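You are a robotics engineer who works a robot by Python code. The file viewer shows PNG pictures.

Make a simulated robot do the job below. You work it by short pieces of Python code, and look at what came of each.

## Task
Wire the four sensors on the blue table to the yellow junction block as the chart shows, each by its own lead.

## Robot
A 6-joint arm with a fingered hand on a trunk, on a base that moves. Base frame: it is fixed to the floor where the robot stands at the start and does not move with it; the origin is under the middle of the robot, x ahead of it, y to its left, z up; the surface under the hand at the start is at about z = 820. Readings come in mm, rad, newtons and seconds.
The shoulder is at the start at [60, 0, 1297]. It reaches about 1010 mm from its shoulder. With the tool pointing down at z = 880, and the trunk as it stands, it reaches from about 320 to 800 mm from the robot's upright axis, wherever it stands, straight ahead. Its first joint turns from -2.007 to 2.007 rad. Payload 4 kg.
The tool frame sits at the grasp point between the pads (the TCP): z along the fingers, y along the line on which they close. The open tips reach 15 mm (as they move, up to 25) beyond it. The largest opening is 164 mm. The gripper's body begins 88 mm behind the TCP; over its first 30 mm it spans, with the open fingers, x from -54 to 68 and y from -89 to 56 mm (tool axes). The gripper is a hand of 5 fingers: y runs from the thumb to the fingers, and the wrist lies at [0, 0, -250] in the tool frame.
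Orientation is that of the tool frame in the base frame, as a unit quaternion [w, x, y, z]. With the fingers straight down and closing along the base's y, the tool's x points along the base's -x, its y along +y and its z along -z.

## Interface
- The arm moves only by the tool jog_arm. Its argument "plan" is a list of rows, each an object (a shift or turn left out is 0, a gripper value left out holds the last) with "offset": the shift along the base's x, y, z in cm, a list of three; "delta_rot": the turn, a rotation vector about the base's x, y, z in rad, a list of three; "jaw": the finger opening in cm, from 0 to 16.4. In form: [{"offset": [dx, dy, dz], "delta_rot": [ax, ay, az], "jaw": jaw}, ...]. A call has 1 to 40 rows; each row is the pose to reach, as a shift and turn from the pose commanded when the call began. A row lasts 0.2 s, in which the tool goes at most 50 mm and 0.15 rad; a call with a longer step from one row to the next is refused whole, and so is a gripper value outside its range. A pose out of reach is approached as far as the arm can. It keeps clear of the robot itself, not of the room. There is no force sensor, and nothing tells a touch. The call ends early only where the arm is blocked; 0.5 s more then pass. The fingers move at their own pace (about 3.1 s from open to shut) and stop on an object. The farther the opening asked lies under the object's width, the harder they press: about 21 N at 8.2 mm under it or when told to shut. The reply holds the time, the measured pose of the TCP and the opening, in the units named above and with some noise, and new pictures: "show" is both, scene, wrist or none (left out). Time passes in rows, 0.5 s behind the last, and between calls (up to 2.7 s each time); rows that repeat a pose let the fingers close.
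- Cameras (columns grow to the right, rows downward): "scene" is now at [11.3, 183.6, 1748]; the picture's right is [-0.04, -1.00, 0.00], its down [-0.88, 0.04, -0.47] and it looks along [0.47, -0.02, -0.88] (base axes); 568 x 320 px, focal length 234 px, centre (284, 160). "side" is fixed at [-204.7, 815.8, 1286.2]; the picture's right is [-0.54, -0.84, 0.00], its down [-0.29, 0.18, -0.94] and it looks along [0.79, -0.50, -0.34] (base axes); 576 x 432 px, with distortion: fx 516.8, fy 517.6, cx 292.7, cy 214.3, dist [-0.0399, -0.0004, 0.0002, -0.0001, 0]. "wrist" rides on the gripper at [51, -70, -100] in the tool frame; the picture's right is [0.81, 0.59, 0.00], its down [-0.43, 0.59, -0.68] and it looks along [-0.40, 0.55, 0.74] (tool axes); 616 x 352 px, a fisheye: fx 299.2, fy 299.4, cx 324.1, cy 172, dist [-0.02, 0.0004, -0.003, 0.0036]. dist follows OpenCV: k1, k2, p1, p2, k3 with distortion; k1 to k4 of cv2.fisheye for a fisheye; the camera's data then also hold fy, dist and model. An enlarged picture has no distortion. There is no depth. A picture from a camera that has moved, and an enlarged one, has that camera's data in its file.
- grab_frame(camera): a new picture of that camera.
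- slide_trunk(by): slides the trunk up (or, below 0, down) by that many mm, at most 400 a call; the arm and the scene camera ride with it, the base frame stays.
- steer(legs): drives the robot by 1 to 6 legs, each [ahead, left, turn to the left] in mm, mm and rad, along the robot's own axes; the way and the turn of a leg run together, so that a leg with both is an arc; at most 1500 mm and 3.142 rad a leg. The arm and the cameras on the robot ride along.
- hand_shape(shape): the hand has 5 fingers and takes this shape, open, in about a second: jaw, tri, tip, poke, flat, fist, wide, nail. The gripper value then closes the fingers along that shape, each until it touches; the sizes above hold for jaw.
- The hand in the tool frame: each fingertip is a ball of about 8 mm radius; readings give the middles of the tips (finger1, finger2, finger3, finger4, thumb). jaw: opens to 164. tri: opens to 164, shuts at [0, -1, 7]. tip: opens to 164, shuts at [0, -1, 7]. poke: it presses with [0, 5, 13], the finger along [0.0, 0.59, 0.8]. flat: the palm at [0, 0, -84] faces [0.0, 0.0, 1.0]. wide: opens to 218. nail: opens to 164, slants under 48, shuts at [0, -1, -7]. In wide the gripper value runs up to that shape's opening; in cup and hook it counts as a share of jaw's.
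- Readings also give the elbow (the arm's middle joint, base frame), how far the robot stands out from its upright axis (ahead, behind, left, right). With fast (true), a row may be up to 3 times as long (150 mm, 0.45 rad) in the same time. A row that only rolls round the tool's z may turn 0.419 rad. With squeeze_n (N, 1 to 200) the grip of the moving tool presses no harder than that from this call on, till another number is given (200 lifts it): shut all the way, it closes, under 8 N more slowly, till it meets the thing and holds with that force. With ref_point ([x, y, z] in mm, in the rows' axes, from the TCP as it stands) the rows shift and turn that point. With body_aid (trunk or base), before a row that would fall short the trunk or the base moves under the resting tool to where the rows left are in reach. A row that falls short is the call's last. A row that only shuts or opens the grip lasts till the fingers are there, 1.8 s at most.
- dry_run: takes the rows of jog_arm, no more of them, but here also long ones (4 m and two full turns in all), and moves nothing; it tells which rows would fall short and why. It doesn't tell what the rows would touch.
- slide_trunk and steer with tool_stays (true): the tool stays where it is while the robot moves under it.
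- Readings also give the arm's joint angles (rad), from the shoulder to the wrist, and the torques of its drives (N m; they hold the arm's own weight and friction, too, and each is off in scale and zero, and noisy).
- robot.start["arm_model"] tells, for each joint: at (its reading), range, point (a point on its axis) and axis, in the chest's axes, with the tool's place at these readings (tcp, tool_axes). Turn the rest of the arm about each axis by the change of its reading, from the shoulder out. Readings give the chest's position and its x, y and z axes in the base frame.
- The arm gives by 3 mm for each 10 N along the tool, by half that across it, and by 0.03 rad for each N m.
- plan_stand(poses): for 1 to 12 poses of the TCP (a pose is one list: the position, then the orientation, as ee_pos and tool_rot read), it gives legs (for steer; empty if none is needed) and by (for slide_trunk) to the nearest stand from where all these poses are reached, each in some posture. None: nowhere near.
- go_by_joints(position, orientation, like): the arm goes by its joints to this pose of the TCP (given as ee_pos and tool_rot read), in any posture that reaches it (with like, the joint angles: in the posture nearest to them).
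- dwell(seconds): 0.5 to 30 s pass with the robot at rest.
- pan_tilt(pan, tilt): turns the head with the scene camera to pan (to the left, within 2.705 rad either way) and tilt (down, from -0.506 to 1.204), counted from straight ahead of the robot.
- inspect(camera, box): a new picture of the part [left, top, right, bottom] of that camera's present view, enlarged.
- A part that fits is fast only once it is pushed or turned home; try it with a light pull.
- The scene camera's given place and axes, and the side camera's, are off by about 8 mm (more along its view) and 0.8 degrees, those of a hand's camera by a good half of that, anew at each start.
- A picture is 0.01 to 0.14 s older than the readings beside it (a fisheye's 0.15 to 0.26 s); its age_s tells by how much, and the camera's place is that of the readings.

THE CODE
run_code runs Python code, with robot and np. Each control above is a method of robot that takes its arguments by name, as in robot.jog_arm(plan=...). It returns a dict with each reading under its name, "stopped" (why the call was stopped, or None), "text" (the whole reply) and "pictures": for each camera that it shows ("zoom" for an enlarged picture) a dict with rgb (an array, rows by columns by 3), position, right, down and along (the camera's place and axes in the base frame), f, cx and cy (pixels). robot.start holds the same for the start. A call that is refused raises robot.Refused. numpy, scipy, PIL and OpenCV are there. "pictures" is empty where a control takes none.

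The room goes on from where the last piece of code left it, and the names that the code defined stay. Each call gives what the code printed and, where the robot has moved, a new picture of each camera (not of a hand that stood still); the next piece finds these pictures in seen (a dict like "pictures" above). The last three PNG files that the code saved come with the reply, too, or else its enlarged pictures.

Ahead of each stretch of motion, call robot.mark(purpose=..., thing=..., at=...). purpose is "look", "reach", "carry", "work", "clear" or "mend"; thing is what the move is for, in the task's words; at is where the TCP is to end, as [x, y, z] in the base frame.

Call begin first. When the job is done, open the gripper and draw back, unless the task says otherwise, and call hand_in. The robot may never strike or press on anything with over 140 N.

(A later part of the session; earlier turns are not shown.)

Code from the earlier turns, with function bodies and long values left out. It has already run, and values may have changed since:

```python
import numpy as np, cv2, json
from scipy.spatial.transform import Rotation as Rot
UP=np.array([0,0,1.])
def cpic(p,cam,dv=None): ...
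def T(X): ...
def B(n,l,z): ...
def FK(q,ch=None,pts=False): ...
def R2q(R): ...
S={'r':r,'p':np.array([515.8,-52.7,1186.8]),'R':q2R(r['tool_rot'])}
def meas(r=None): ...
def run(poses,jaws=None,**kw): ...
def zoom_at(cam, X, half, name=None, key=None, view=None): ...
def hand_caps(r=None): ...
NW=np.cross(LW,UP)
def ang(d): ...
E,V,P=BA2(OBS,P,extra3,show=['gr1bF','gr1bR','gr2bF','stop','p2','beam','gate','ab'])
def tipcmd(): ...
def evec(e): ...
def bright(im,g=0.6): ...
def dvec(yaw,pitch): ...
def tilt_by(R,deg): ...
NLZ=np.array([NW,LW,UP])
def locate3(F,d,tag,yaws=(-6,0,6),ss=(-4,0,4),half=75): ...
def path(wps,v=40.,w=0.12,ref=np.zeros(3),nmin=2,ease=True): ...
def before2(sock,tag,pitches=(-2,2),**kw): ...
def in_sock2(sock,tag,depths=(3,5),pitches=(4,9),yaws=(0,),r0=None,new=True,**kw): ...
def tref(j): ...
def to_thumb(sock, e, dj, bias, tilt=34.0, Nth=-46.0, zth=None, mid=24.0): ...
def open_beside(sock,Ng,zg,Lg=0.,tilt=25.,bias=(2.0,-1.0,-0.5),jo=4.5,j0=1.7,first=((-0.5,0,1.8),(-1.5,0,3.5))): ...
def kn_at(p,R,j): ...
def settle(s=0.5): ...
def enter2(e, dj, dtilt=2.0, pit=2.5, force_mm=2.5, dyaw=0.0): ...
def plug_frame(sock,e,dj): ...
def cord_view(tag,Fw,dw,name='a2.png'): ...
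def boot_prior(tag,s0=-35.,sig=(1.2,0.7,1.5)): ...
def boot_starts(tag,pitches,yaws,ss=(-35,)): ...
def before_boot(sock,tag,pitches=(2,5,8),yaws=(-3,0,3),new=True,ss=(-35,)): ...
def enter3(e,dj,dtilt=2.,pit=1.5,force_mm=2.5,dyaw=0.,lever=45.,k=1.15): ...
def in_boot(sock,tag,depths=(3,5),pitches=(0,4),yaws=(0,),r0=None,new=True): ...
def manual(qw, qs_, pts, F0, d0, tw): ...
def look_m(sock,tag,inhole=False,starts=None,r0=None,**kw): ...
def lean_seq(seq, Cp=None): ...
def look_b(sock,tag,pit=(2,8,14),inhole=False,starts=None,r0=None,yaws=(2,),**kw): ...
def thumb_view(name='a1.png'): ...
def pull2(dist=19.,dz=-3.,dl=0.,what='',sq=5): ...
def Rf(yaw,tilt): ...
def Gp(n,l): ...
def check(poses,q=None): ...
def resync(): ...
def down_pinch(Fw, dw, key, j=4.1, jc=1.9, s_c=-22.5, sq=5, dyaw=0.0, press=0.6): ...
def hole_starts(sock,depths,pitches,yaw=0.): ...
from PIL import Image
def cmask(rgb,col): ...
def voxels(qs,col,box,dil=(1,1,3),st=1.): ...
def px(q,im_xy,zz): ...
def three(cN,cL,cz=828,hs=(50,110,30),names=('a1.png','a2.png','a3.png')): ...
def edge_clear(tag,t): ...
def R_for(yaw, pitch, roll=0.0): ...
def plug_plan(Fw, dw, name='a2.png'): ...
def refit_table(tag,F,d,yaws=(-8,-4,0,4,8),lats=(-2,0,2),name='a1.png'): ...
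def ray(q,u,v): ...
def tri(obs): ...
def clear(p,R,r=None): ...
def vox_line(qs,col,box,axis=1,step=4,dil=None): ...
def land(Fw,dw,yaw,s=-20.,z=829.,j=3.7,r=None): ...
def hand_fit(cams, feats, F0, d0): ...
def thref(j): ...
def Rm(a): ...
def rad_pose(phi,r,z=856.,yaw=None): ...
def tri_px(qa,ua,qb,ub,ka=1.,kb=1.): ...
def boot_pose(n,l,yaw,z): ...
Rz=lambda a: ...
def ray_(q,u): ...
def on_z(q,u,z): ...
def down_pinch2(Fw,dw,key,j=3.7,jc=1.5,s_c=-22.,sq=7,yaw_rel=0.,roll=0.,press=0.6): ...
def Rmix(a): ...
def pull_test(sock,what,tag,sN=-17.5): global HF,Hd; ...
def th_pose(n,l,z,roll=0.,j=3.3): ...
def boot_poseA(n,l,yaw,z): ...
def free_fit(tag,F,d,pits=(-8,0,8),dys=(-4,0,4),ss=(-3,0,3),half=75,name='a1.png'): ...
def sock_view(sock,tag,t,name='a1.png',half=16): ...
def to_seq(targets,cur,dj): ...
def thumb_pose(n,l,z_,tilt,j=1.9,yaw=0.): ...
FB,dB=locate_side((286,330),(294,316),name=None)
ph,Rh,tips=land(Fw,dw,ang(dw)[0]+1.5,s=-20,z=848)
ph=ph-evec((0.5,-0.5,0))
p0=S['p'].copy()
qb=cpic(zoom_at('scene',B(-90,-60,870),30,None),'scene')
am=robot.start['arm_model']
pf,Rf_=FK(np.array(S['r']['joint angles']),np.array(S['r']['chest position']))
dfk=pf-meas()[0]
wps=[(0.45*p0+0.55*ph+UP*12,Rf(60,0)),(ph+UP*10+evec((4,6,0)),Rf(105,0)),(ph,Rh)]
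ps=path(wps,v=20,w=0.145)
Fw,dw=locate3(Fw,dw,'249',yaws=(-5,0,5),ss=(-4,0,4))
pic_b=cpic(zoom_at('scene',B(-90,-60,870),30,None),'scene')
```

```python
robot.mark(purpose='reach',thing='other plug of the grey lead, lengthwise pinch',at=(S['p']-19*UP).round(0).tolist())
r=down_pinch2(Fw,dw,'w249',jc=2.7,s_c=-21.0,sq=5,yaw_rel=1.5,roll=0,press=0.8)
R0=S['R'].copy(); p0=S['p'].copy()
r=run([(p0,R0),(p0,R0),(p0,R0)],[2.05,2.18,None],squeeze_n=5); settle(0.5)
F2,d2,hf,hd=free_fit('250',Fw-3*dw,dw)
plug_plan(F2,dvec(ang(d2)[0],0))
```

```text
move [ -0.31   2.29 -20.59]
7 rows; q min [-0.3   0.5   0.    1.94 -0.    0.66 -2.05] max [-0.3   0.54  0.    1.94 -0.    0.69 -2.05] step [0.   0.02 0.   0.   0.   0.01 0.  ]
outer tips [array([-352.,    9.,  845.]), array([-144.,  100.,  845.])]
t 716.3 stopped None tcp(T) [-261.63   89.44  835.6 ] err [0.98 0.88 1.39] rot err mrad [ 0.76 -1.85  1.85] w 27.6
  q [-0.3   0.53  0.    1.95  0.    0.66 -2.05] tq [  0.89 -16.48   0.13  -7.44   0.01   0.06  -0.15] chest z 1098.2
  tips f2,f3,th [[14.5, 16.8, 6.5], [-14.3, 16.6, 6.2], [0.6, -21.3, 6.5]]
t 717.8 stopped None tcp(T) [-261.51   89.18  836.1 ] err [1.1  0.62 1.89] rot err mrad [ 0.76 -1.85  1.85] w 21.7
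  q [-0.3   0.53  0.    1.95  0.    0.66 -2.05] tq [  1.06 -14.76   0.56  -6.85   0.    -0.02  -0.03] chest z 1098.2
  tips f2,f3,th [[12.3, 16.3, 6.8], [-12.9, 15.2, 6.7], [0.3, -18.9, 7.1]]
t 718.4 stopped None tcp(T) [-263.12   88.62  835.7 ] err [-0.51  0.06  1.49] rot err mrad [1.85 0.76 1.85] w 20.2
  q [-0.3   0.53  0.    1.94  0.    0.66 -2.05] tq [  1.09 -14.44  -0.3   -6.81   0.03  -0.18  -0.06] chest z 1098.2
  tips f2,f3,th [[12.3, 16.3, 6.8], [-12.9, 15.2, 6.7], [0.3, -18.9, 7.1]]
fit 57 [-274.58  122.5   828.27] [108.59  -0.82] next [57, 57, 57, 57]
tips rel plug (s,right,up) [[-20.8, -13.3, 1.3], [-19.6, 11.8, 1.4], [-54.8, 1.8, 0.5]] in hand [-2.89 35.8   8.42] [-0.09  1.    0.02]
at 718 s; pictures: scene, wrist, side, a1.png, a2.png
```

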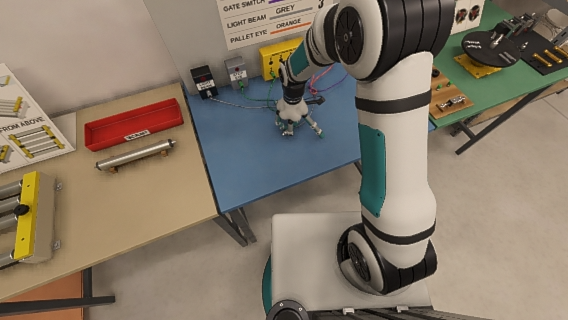

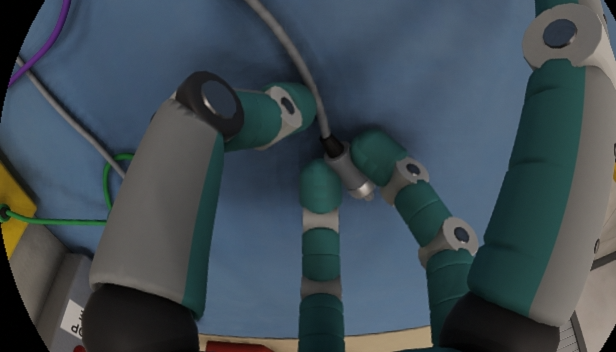

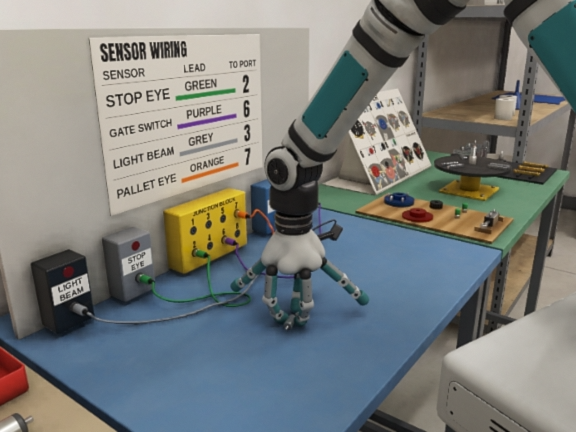

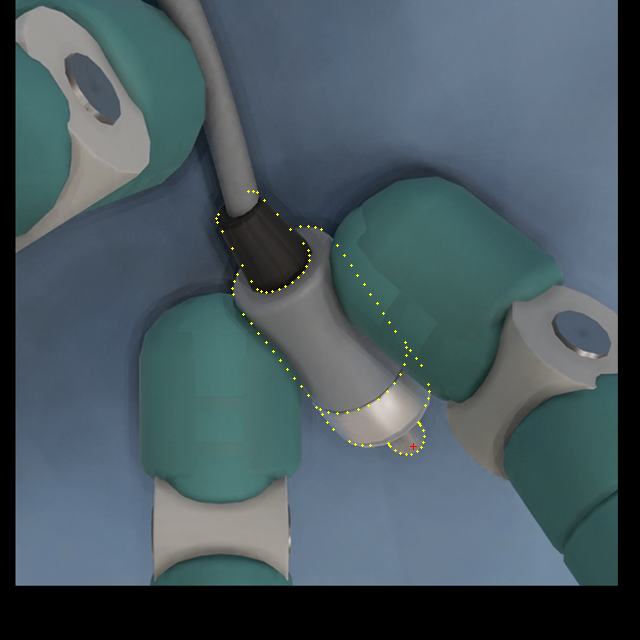

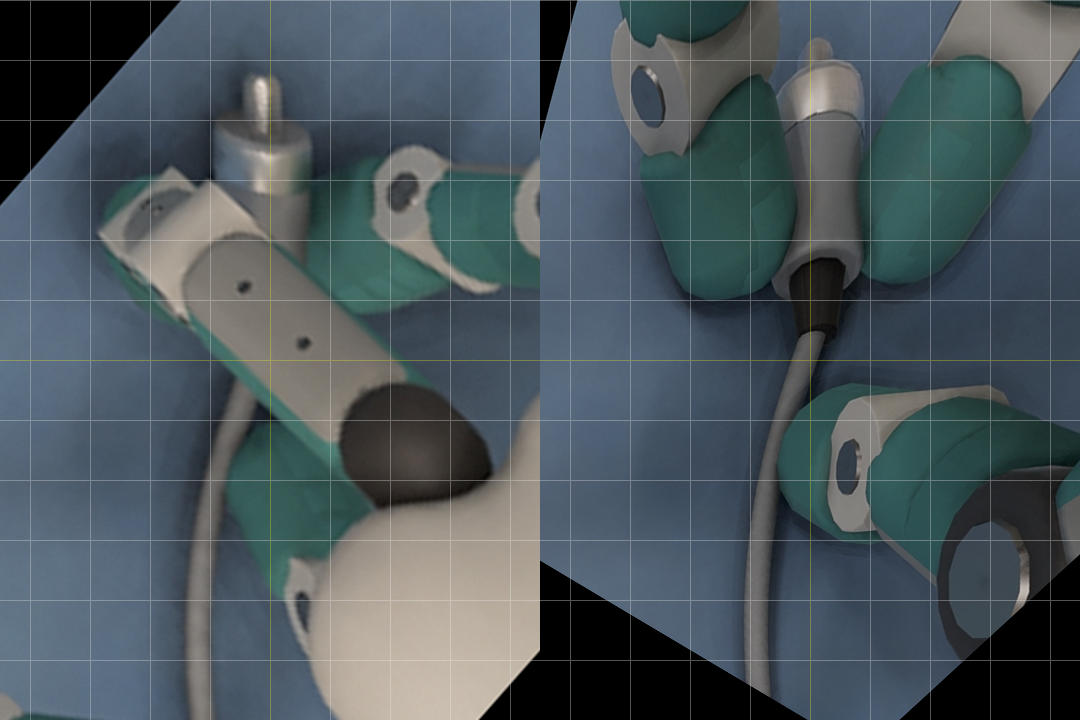

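```python
HF,Hd=hf.copy(),hd/np.linalg.norm(hd); sock='p3'
pic_s=cpic(zoom_at('side',B(-110,-30,860),75,None),'side')
sc_=np.array([(460,165),(480,145),(495,118),(510,112),(540,135),(580,180),(600,215),(625,255),(632,300),(635,400),(645,450)],float)
dense=np.vstack([np.linspace(a,b,15) for a,b in zip(sc_[:-1],sc_[1:])])
for u in ((713,210),(700,290),(672,390),(652,470)):
    best=min(((tri_px(pic_s,v,pic_b,u,2,2)[1],tuple(v)) for v in dense)); print(u,np.round(best[1]),tri_px(pic_s,best[1],pic_b,u,2,2))
def ray_pts(q,u,k,Ls):
    u=(np.array(u,float)+.5)/k; v=q['along']+q['right']*(u[0]-q['cx'])/q['f']+q['down']*(u[1]-q['cy'])/q['f']; o=T(q['position']); w=NLZ@v
    return [(o+w*(l-o[1])/w[1]).round(0).tolist() for l in Ls]
for u in sc_[[0,1,3,5,7]]: print(u,ray_pts(pic_s,u,2,(-63,-75,-87,-100)))
ref=HF+10*Hd; ft=np.array(S['r']['fingertips'])
for pit,yw in ((8,0),(8,-3),(12,-2),(15,-2)):
    for dp in (0,2.5):
        Rg=R_for(yw,pit); pg=P[sock]+dp*NW-Rg@ref; print(pit,yw,dp,clear(pg,Rg),'f4',T(pg+Rg@ft[3]).round(0),'f1',T(pg+Rg@ft[0]).round(0))
rr=dict(S['r']); rr['ee_pos']=pg; rr['tool_rot']=R2q(Rg); print([T(x).round(0) for x in hand_caps(rr)[3]])
```

```text
(713, 210) [629. 281.] (array([ -70., -101.,  874.]), np.float64(0.1))
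(700, 290) [633. 343.] (array([-74., -98., 857.]), np.float64(0.3))
(672, 390) [639. 421.] (array([-82., -89., 838.]), np.float64(0.0))
(652, 470) [645. 450.] (array([-99., -75., 837.]), np.float64(2.6))
[460. 165.] [[-41.0, -63.0, 913.0], [-31.0, -75.0, 908.0], [-20.0, -87.0, 902.0], [-9.0, -100.0, 895.0]]
[480. 145.] [[-49.0, -63.0, 921.0], [-38.0, -75.0, 915.0], [-28.0, -87.0, 909.0], [-17.0, -100.0, 903.0]]
[510. 112.] [[-60.0, -63.0, 933.0], [-50.0, -75.0, 927.0], [-39.0, -87.0, 922.0], [-28.0, -100.0, 916.0]]
[580. 180.] [[-84.0, -63.0, 918.0], [-74.0, -75.0, 913.0], [-64.0, -87.0, 907.0], [-54.0, -100.0, 901.0]]
[625. 255.] [[-99.0, -63.0, 900.0], [-90.0, -75.0, 894.0], [-80.0, -87.0, 888.0], [-69.0, -100.0, 882.0]]
8 0 0 ('block', 2.4) f4 [-74. -96. 921.] f1 [-95. 129. 918.]
8 0 2.5 ('block', 0.1) f4 [-71. -96. 921.] f1 [-92. 129. 918.]
8 -3 0 ('block', 3.7) f4 [-80. -92. 921.] f1 [-89. 133. 918.]
8 -3 2.5 ('block', 1.3) f4 [-77. -92. 921.] f1 [-87. 133. 918.]
12 -2 0 ('block', 6.0) f4 [-78. -93. 916.] f1 [-91. 132. 911.]
12 -2 2.5 ('block', 3.6) f4 [-76. -93. 916.] f1 [-89. 132. 911.]
15 -2 0 ('block', 8.1) f4 [-78. -93. 912.] f1 [-91. 132. 906.]
15 -2 2.5 ('block', 5.6) f4 [-76. -93. 912.] f1 [-88. 132. 906.]
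[array([-80., -20., 992.]), array([-78., -55., 954.]), array([-77., -78., 928.]), array([-76., -93., 912.])]
at 718 s; pictures: 2123_zoom.png
```

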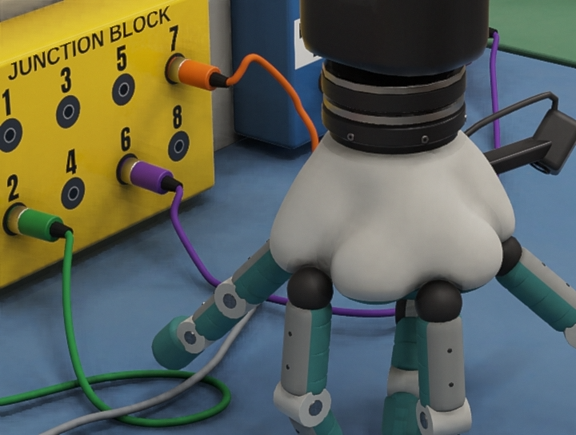

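```python
Rg=R_for(-2,9); Xg=P[sock]+evec((-7,0,0))-evec((1.2,-0.2,0.5))
X0=S['p']+S['R']@ref
wps=[(X0+evec((2,-1,12)),R_for(106,-0.5)),(B(-248,116,862),R_for(80,0)),(B(-200,86,884),R_for(45,2)),(B(-130,48,902),R_for(15,5)),(Xg+evec((-45,4,-1)),R_for(1,8)),(Xg+evec((-12,0,0)),Rg),(Xg,Rg)]
ps=path(wps,v=16,w=0.11,ref=ref); check(ps); print(len(ps),[clear(*q_) for q_ in ps[-3:]]); print([T(p+R@ft[3]).round(0).tolist() for p,R in ps[::3]])
robot.mark(purpose='carry',thing='grey lead plug to port 3',at=ps[-1][0].round(0).tolist())
r=run(ps); settle(0.5); S['free']=S['r']
p_,R_=meas(); F0=p_+R_@HF+evec((1.2,-0.3,-0.2)); d0=R_@Hd; y0,p0_=ang(d0)
starts=[(F0-22*d0+22*dvec(y0+b,p0_+a),dvec(y0+b,p0_+a)) for a in (0,6,12) for b in (0,5)]
e,dj,t=look_m(sock,'251',False,starts,st=1.3); print(edge_clear('251',t))
```

```text
31 rows; q min [-0.3   0.48  0.    1.21  0.01  0.67 -2.03] max [-0.2   0.83  0.    1.94  0.06  0.93 -0.21] step [0.01 0.03 0.   0.05 0.01 0.02 0.11]
31 [('block', 18.0), ('block', 13.0), ('block', 11.9)]
[[-144.0, 98.0, 852.0], [-143.0, 76.0, 866.0], [-144.0, 36.0, 877.0], [-153.0, -4.0, 888.0], [-166.0, -40.0, 898.0], [-175.0, -68.0, 907.0], [-170.0, -84.0, 914.0], [-149.0, -90.0, 918.0], [-124.0, -93.0, 919.0], [-100.0, -93.0, 919.0], [-86.0, -93.0, 919.0]]
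t 725.0 stopped None tcp(T) [-54.16  20.01 913.3 ] err [ 0.87 -1.93  0.45] rot err mrad [-9.03  3.72  4.17] w 22.4
  q [-0.22  0.82  0.    1.22  0.02  0.94 -0.21] tq [  1.01 -22.29   0.12  -9.87  -0.06  -0.27   0.03] chest z 1097.1
  tips f2,f3,th [[12.5, 15.4, 5.6], [-11.6, 15.3, 6.8], [-0.6, -18.9, 5.7]]
t 725.6 stopped None tcp(T) [-54.25  20.04 913.3 ] err [ 0.78 -1.89  0.45] rot err mrad [-9.03  3.72  4.17] w 22.3
  q [-0.22  0.82  0.    1.22  0.02  0.93 -0.21] tq [  1.92 -23.31  -0.04  -9.98   0.01  -0.32  -0.11] chest z 1097.1
  tips f2,f3,th [[12.2, 15.4, 6.8], [-11.6, 15.3, 6.8], [-0.6, -18.9, 5.7]]
ring [1175.      0.8     0.35]
score 105.0 tip-socket [-6.42  1.32 -0.39] yaw,pitch [1.67 9.11] shift [-0.37  0.67  0.89]
in hand [-1.81 36.56  9.13] [-0.03  1.    0.01] tips rel plug [[-21.6, -13.3, 2.0], [-20.9, 10.4, 2.3], [-55.5, 0.6, 3.0]]
knuckles [ -9.78 -17.14 -27.56] tilt 9.9 true-cmd [ 0.99 -0.75  0.89]
('block', 10.9)
at 726 s; pictures: scene, wrist, side, a1.png
```

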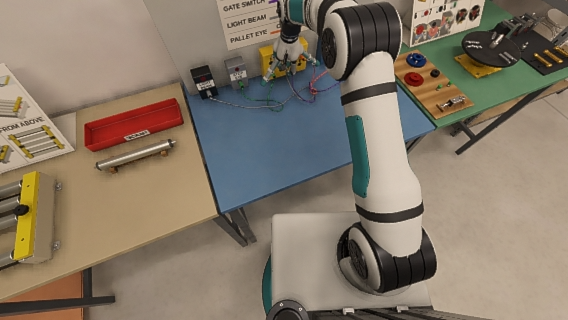

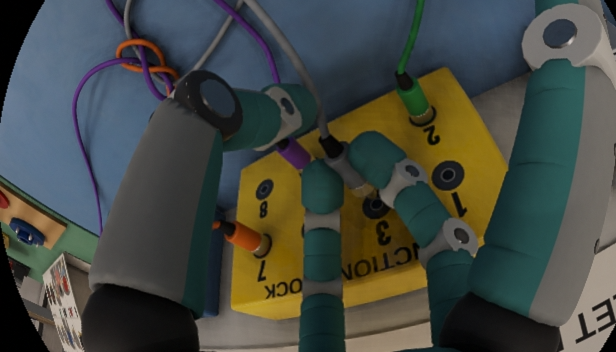

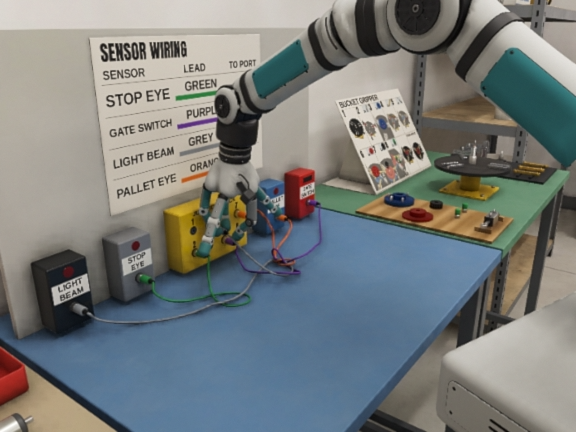

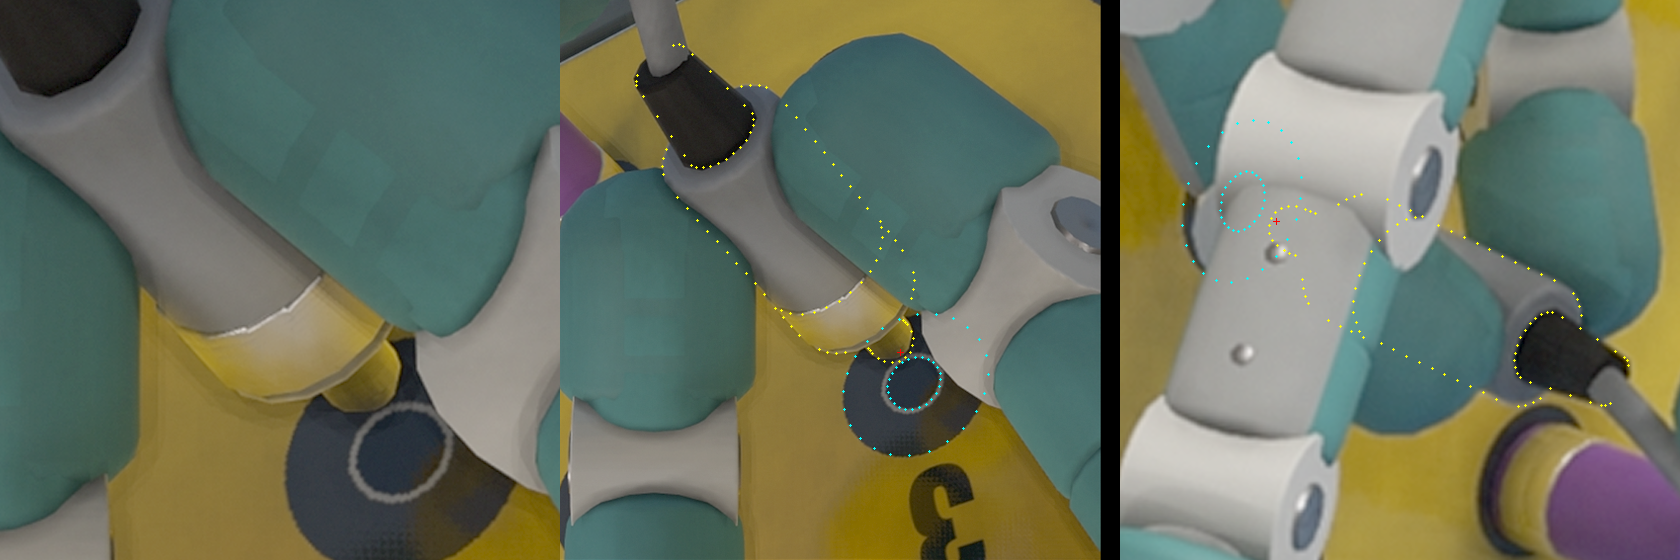

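```python
ref=HF+10*Hd; Xs=tipcmd()-evec(e); y_,p_=ang(dj); R1=Rot.from_rotvec(UP*np.radians(0.8-y_)).as_matrix()@tilt_by(S['R'],8.5-p_)
ps=[(Xs+evec(v)-R1@ref,R1) for v in ((-5.0,0,0.1),(-3.2,0,0.1),(-1.5,0,0.1),(0,0,0.1),(1.1,0,0.1),(1.8,0,0.1))]
check(ps); print(clear(*ps[-1]))
robot.mark(purpose='work',thing='push the grey plug into port 3',at=ps[-1][0].round(0).tolist())
r=run(ps); settle(0.5)
e,dj,t=look_m(sock,'252',True,hole_starts(sock,(0,2.5),(5,10,16),1),r0=S['free'],slat=0.8,st=1.3); print(edge_clear('252',t))
```

```text
6 rows; q min [-0.22  0.84  0.    1.15  0.02  0.95 -0.19] max [-0.22  0.86  0.    1.19  0.02  0.97 -0.19] step [0.   0.01 0.   0.01 0.   0.   0.  ]
('block', 4.1)
t 727.1 stopped None tcp(T) [-46.44  19.75 914.5 ] err [ 0.35 -1.59  0.65] rot err mrad [-3.87  1.52  0.72] w 22.7
  q [-0.22  0.85  0.    1.15  0.01  0.97 -0.19] tq [  1.56 -23.73   0.27 -10.75  -0.04  -0.58  -0.11] chest z 1097.1
  tips f2,f3,th [[12.2, 15.4, 6.8], [-11.5, 14.8, 5.6], [-0.6, -18.9, 5.7]]
t 727.6 stopped None tcp(T) [-46.29  19.58 914.5 ] err [ 0.5  -1.76  0.65] rot err mrad [-4.33  4.4  -0.92] w 20.6
  q [-0.22  0.86  0.    1.15  0.02  0.97 -0.19] tq [  1.43 -23.73   0.27 -10.46   0.01  -0.69   0.08] chest z 1097.1
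  tips f2,f3,th [[12.2, 15.4, 6.8], [-11.5, 14.8, 5.6], [0.2, -18.9, 7.0]]
ring [830.83   0.2   -0.1 ]
score 102.1 tip-socket [ 1.32 -0.    0.36] yaw,pitch [0.93 9.15] shift [-0.65  0.7   0.56]
score 67.2 tip-socket [ 1.63 -2.24 -3.42] yaw,pitch [-3.94 -0.15] shift [ 1.68 -0.22 -0.89]
score 64.2 tip-socket [ 2.14 -2.23 -3.02] yaw,pitch [-3.42  1.42] shift [ 2.05 -0.35 -1.1 ]
in hand [-1.63 35.97  8.86] [-0.03  1.   -0.  ] tips rel plug [[-20.9, -13.3, 2.0], [-20.9, 10.4, 3.5], [-54.9, -0.4, 2.1]]
knuckles [ -0.72  -8.94 -20.11] tilt 9.3 true-cmd [ 1.15 -0.77  0.88]
force [ 1.48  0.14 -0.01]
('block', 2.4)
at 728 s; pictures: scene, wrist, side, a1.png
```

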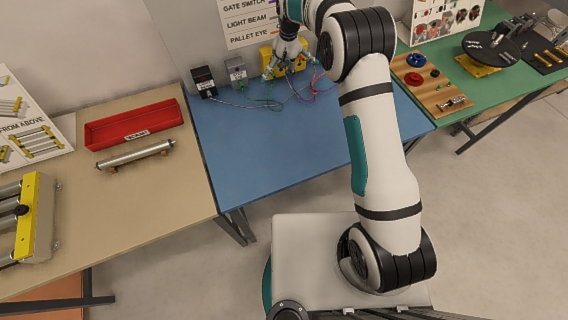

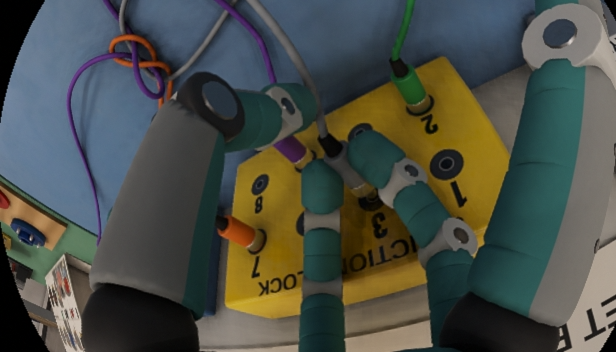

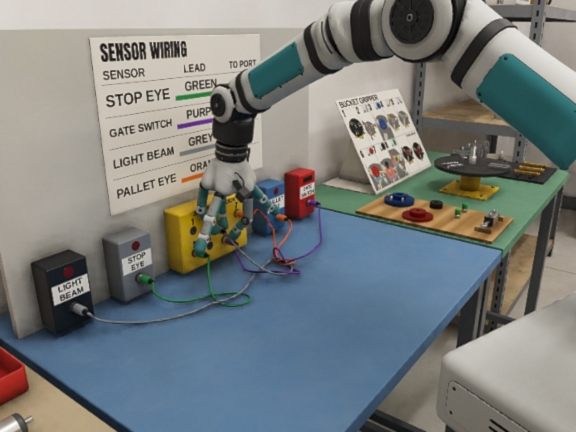

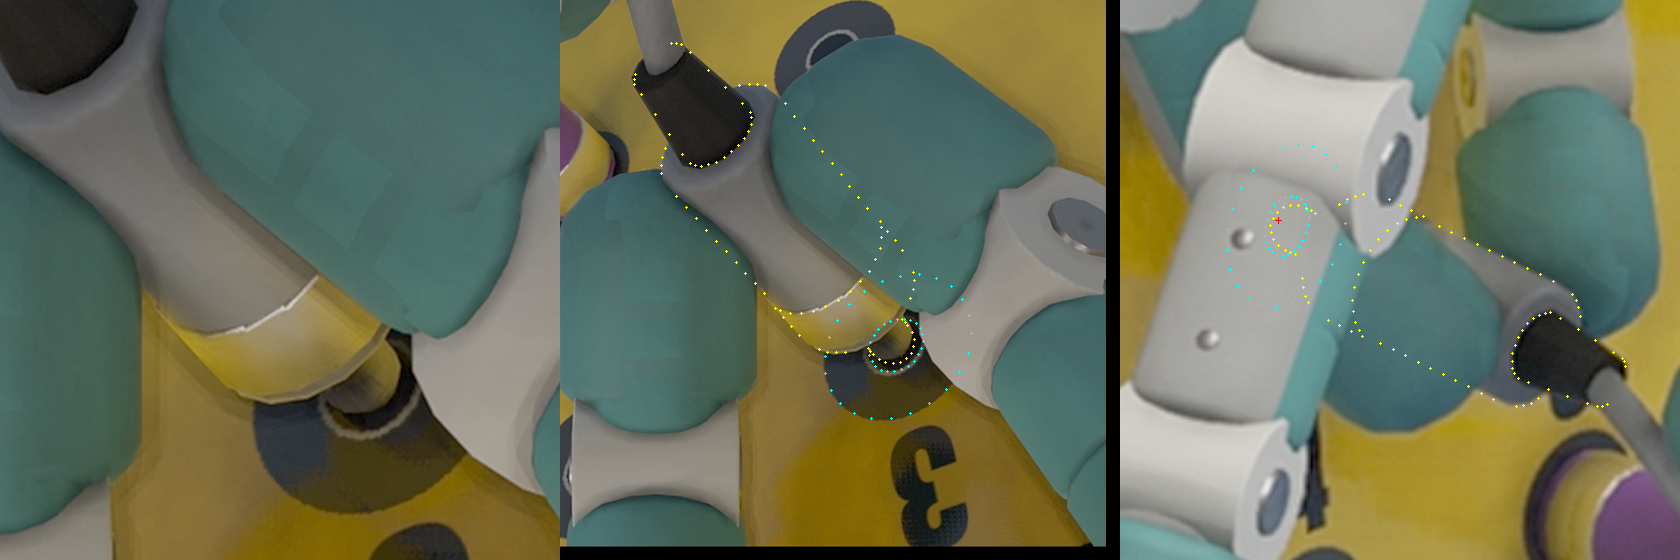

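```python
Cp=HF-21*Hd+np.array([0,0,-2.])
ps=lean_seq([(1.0,0,0.4,0.5,0),(1.8,0,1.8,1.5,0),(2.6,0,3.4,2.8,0),(3.4,0,4.4,3.8,0),(3.8,0,4.7,4.2,0)],Cp); print([clear(*q_) for q_ in ps])
robot.mark(purpose='work',thing='push the grey plug into port 3',at=ps[-1][0].round(0).tolist())
r=run(ps); settle(0.5)
e,dj,t=look_m(sock,'253',True,hole_starts(sock,(2,4),(-2,3,8,14),1),r0=S['free'],slat=0.4,st=1.3); print(edge_clear('253',t))
```

```text
5 rows; q min [-0.22  0.82  0.    1.16  0.02  0.86 -0.2 ] max [-0.22  0.86  0.    1.23  0.03  0.96 -0.19] step [0.   0.02 0.   0.03 0.   0.03 0.  ]
knuckle change [np.float64(0.6), np.float64(0.5), np.float64(0.1), np.float64(0.0), np.float64(0.1)]
[('block', 3.2), ('block', 3.5), ('block', 4.1), ('block', 4.3), ('block', 4.3)]
t 728.7 stopped None tcp(T) [-43.15  19.67 917.5 ] err [ 0.12 -1.67  0.13] rot err mrad [-8.62  7.71  1.77] w 20.2
  q [-0.22  0.81  0.    1.23  0.03  0.87 -0.2 ] tq [  1.04 -25.18  -0.35 -12.63   0.08  -1.56  -0.15] chest z 1097.1
  tips f2,f3,th [[10.4, 13.9, 7.1], [-10.7, 15.6, 6.7], [0.2, -18.9, 7.0]]
t 729.2 stopped None tcp(T) [-42.87  19.57 918.  ] err [ 0.4  -1.77  0.63] rot err mrad [-8.62  7.71  1.77] w 21.5
  q [-0.22  0.81  0.    1.23  0.03  0.87 -0.2 ] tq [  1.21 -24.69  -0.19 -11.87   0.1   -1.38   0.05] chest z 1097.1
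  tips f2,f3,th [[11.0, 15.1, 6.3], [-11.1, 15.1, 6.0], [0.2, -18.9, 7.0]]
ring [686.49   0.2    0.05]
score 91.3 tip-socket [ 3.42 -0.    0.26] yaw,pitch [2.24 5.55] shift [-0.42  0.04  0.7 ]
score 45.8 tip-socket [ 6.8  -1.12  0.82] yaw,pitch [ 3.37 17.57] shift [ 0.78 -0.4  -0.01]
score 45.7 tip-socket [-0.72  0.42  0.42] yaw,pitch [-1.86 -4.56] shift [ 1.49 -0.72 -0.45]
in hand [-1.16 33.71 13.16] [-0.    0.99  0.13] tips rel plug [[-19.4, -12.2, 4.2], [-19.3, 9.9, 5.0], [-53.0, -1.2, -0.5]]
knuckles [ -0.87  -6.64 -16.38] tilt 13.5 true-cmd [ 0.8  -1.39  0.06]
force [4.14 0.13 0.73]
('block', 3.1)
at 729 s; pictures: scene, wrist, side, a1.png
```

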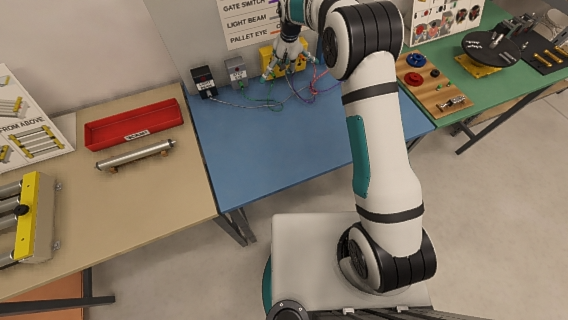

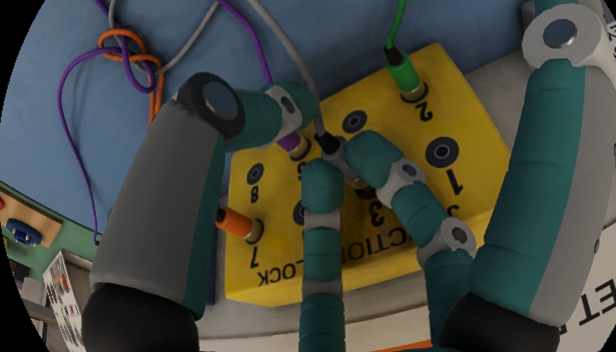

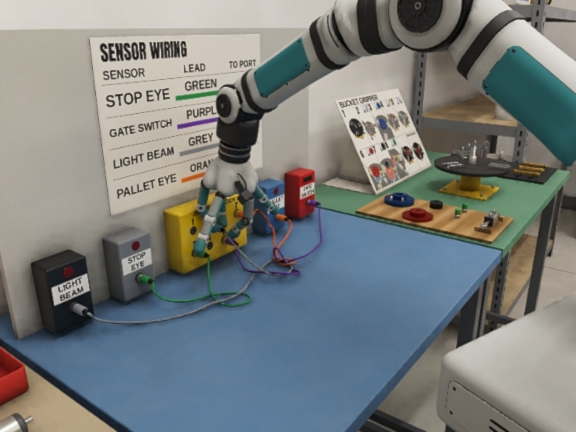

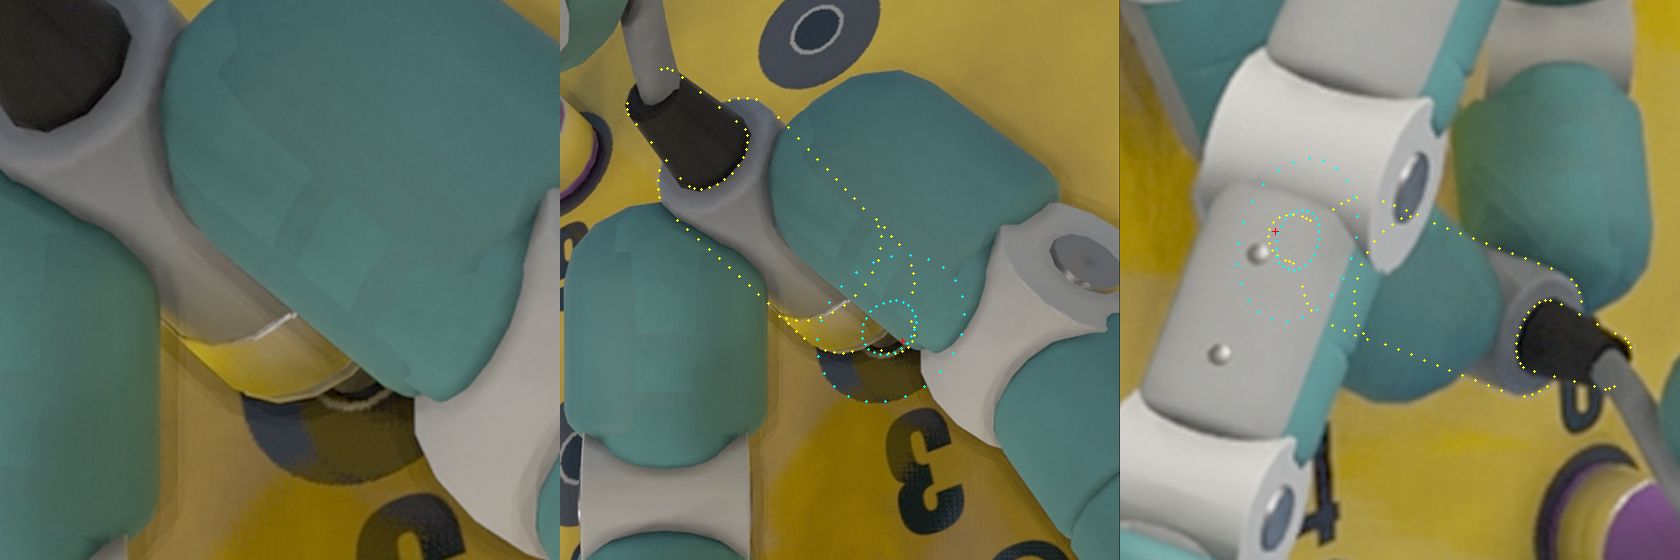

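```python
Cp=HF-19.4*Hd+np.array([0,0,-4.6])
ps=lean_seq([(0.6,0.1,0.8,2.2,1.0),(1.2,0.2,1.6,4.5,2.0),(1.8,0.3,2.3,6.8,2.7),(2.2,0.4,2.8,8.5,3.0),(2.3,0.4,2.9,9.0,3.0)],Cp); print([clear(*q_) for q_ in ps])
robot.mark(purpose='work',thing='push the grey plug into port 3',at=ps[-1][0].round(0).tolist())
r=run(ps); settle(0.5)
e,dj,t=look_m(sock,'254',True,hole_starts(sock,(3,4.5),(-3,2,7,12),1),r0=S['free'],slat=0.4,st=1.3); print(edge_clear('254',t))
thumb_view('a2.png')
```

```text
5 rows; q min [-0.22  0.73  0.    1.28  0.05  0.62 -0.34] max [-0.2   0.79  0.    1.4   0.12  0.8  -0.24] step [0.   0.02 0.   0.05 0.03 0.06 0.04]
knuckle change [np.float64(-0.9), np.float64(-1.9), np.float64(-3.1), np.float64(-4.1), np.float64(-4.4)]
[('block', 5.0), ('block', 5.7), ('block', 6.3), ('block', 7.0), ('block', 7.2)]
t 730.4 stopped None tcp(T) [-43.75  19.79 917.1 ] err [-2.56 -1.12 -0.71] rot err mrad [-9.6   6.46 -0.1 ] w 21.7
  q [-0.2   0.73  0.    1.41  0.12  0.63 -0.34] tq [  0.74 -24.45   0.45 -13.01   0.43  -2.09  -0.14] chest z 1097.4
  tips f2,f3,th [[11.2, 15.0, 6.8], [-12.1, 13.7, 5.7], [0.2, -18.9, 7.0]]
t 730.9 stopped None tcp(T) [-43.79  19.7  916.9 ] err [-2.59 -1.21 -0.91] rot err mrad [-9.6   6.46 -0.1 ] w 21.4
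  q [-0.2   0.73  0.    1.41  0.12  0.63 -0.34] tq [  0.23 -24.34   0.27 -13.25   0.39  -2.15  -0.18] chest z 1097.3
  tips f2,f3,th [[11.2, 15.0, 6.8], [-10.9, 13.8, 5.8], [0.2, -18.9, 7.0]]
ring [664.27   0.65   0.65]
score 65.4 tip-socket [ 5.05 -0.22 -0.09] yaw,pitch [-0.4   0.52] shift [ 0.97 -0.2   0.31]
score 57.2 tip-socket [ 5.9  -0.4  -0.39] yaw,pitch [-0.35  0.64] shift [ 1.71 -0.41  0.01]
score 50.7 tip-socket [ 3.91 -1.12  0.34] yaw,pitch [-1.   13.99] shift [-0.31  0.24  0.9 ]
in hand [-3.01 31.47 17.96] [-0.1   0.93  0.36] tips rel plug [[-20.7, -12.4, 4.0], [-20.0, 9.7, 5.1], [-51.0, 1.9, -8.2]]
knuckles [ -6.81  -8.21 -15.65] tilt 22.5 true-cmd [ 0.07 -0.59 -0.31]
force [ 8.63  1.05 -0.56]
('block', 7.6)
at 731 s; pictures: scene, wrist, side, a1.png, a2.png
```

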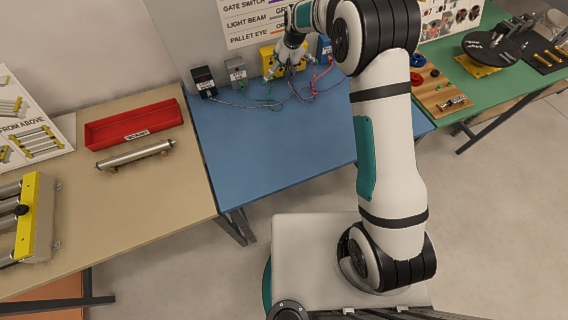

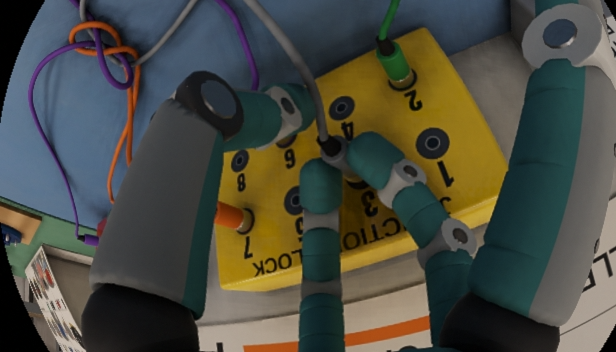

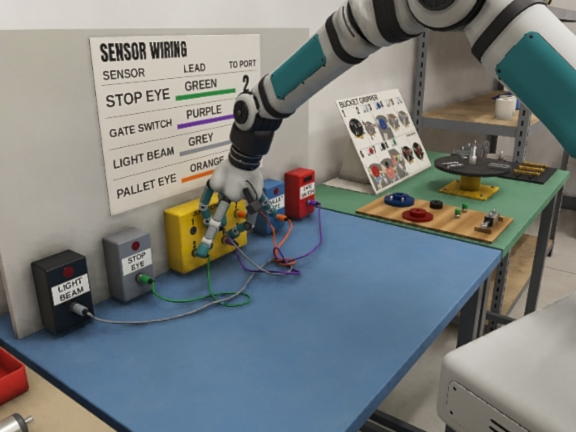

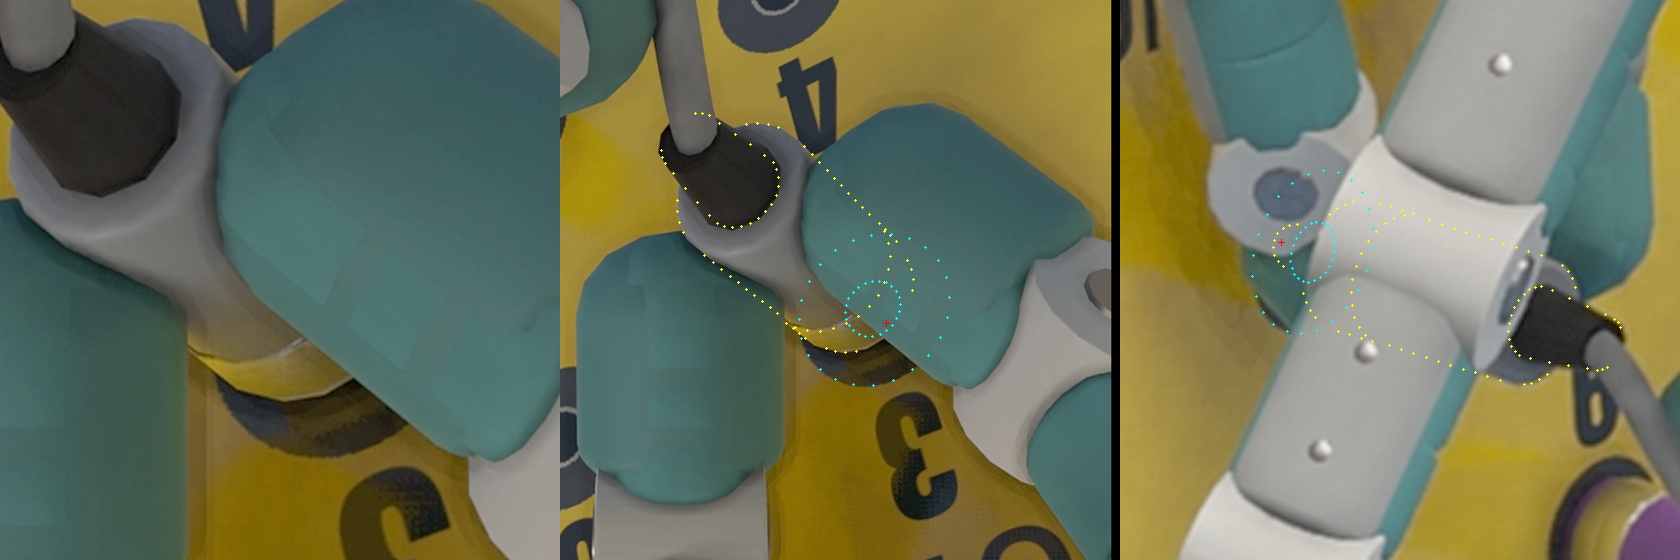

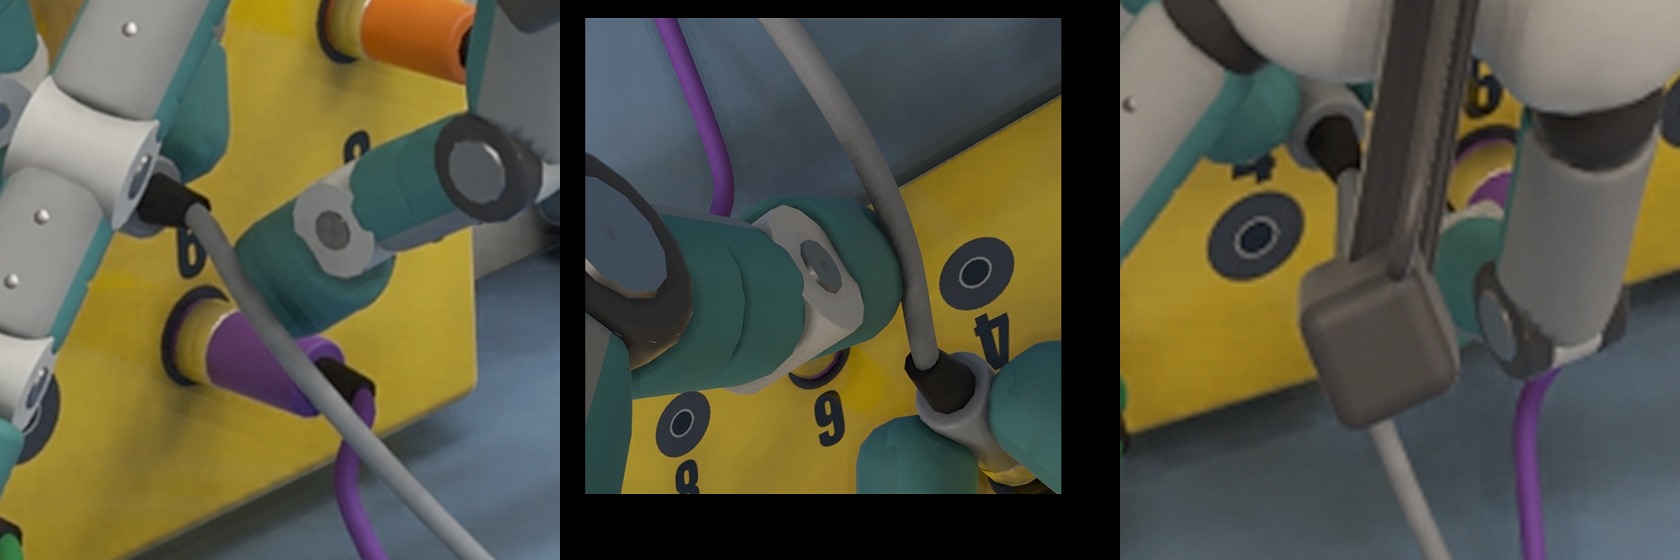

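```python
Cp=HF-20.3*Hd+np.array([0,0,-4.5])
ps=lean_seq([(1.3,0.1,0.5,0.5,-0.4),(2.6,0.2,1.2,1.0,-0.9),(3.8,0.3,2.0,1.5,-1.3),(4.6,0.3,2.6,1.9,-1.6),(4.9,0.3,2.8,2.0,-1.7)],Cp); print([clear(*q_) for q_ in ps])
robot.mark(purpose='work',thing='press the grey plug home in port 3',at=ps[-1][0].round(0).tolist())
r=run(ps,squeeze_n=14); settle(0.5)
e,dj,t=look_m(sock,'255',True,hole_starts(sock,(4,6.5,9),(-3,2,7),0),r0=S['free'],slat=0.4,st=1.3); print(edge_clear('255',t))
thumb_view('a2.png')
```

```text
5 rows; q min [-0.21  0.72  0.    1.41  0.12  0.57 -0.33] max [-0.21  0.73  0.    1.42  0.12  0.61 -0.3 ] step [0.   0.   0.   0.   0.   0.01 0.01]
knuckle change [np.float64(0.7), np.float64(1.3), np.float64(1.8), np.float64(2.4), np.float64(2.6)]
[('block', 7.2), ('block', 6.4), ('block', 5.7), ('block', 5.1), ('block', 4.9)]
t 732.4 stopped None tcp(T) [-38.49  20.68 920.6 ] err [-2.18 -0.95  0.48] rot err mrad [-7.09  9.29  0.67] w 21.3
  q [-0.21  0.72  0.    1.42  0.11  0.59 -0.29] tq [  0.26 -23.01   0.1  -13.17   0.34  -2.32  -0.02] chest z 1097.4
  tips f2,f3,th [[10.8, 15.9, 6.9], [-10.9, 13.8, 5.8], [0.2, -18.9, 7.0]]
t 733.0 stopped None tcp(T) [-38.56  20.49 920.7 ] err [-2.25 -1.14  0.58] rot err mrad [-9.54  9.04 -1.57] w 21.3
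  q [-0.21  0.72  0.    1.43  0.1   0.58 -0.29] tq [  0.51 -23.06  -0.01 -13.12   0.24  -2.33   0.04] chest z 1097.3
  tips f2,f3,th [[10.8, 15.9, 6.9], [-11.7, 15.4, 6.0], [0.2, -18.9, 7.0]]
ring [579.43  -0.1    0.05]
score 84.5 tip-socket [ 5.99 -0.38 -0.22] yaw,pitch [-1.57 -4.89] shift [ 0.26 -0.14 -0.23]
score 45.5 tip-socket [5.55 1.17 4.48] yaw,pitch [ 3.44 15.32] shift [-1.22  0.34  0.46]
score 41.7 tip-socket [10.87 -1.95 -1.41] yaw,pitch [-1.79 -0.22] shift [-3.56  1.16  1.48]
in hand [-1.91 26.74 19.78] [-0.08  0.87  0.48] tips rel plug [[-16.7, -11.6, 5.6], [-15.7, 10.8, 7.1], [-46.2, 2.0, -10.7]]
knuckles [-3.89 -3.49 -9.88] tilt 24.5 true-cmd [-0.31 -0.91  0.6 ]
force [10.43  0.3  -2.64]
('block', 3.6)
at 733 s; pictures: scene, wrist, side, a1.png, a2.png
```

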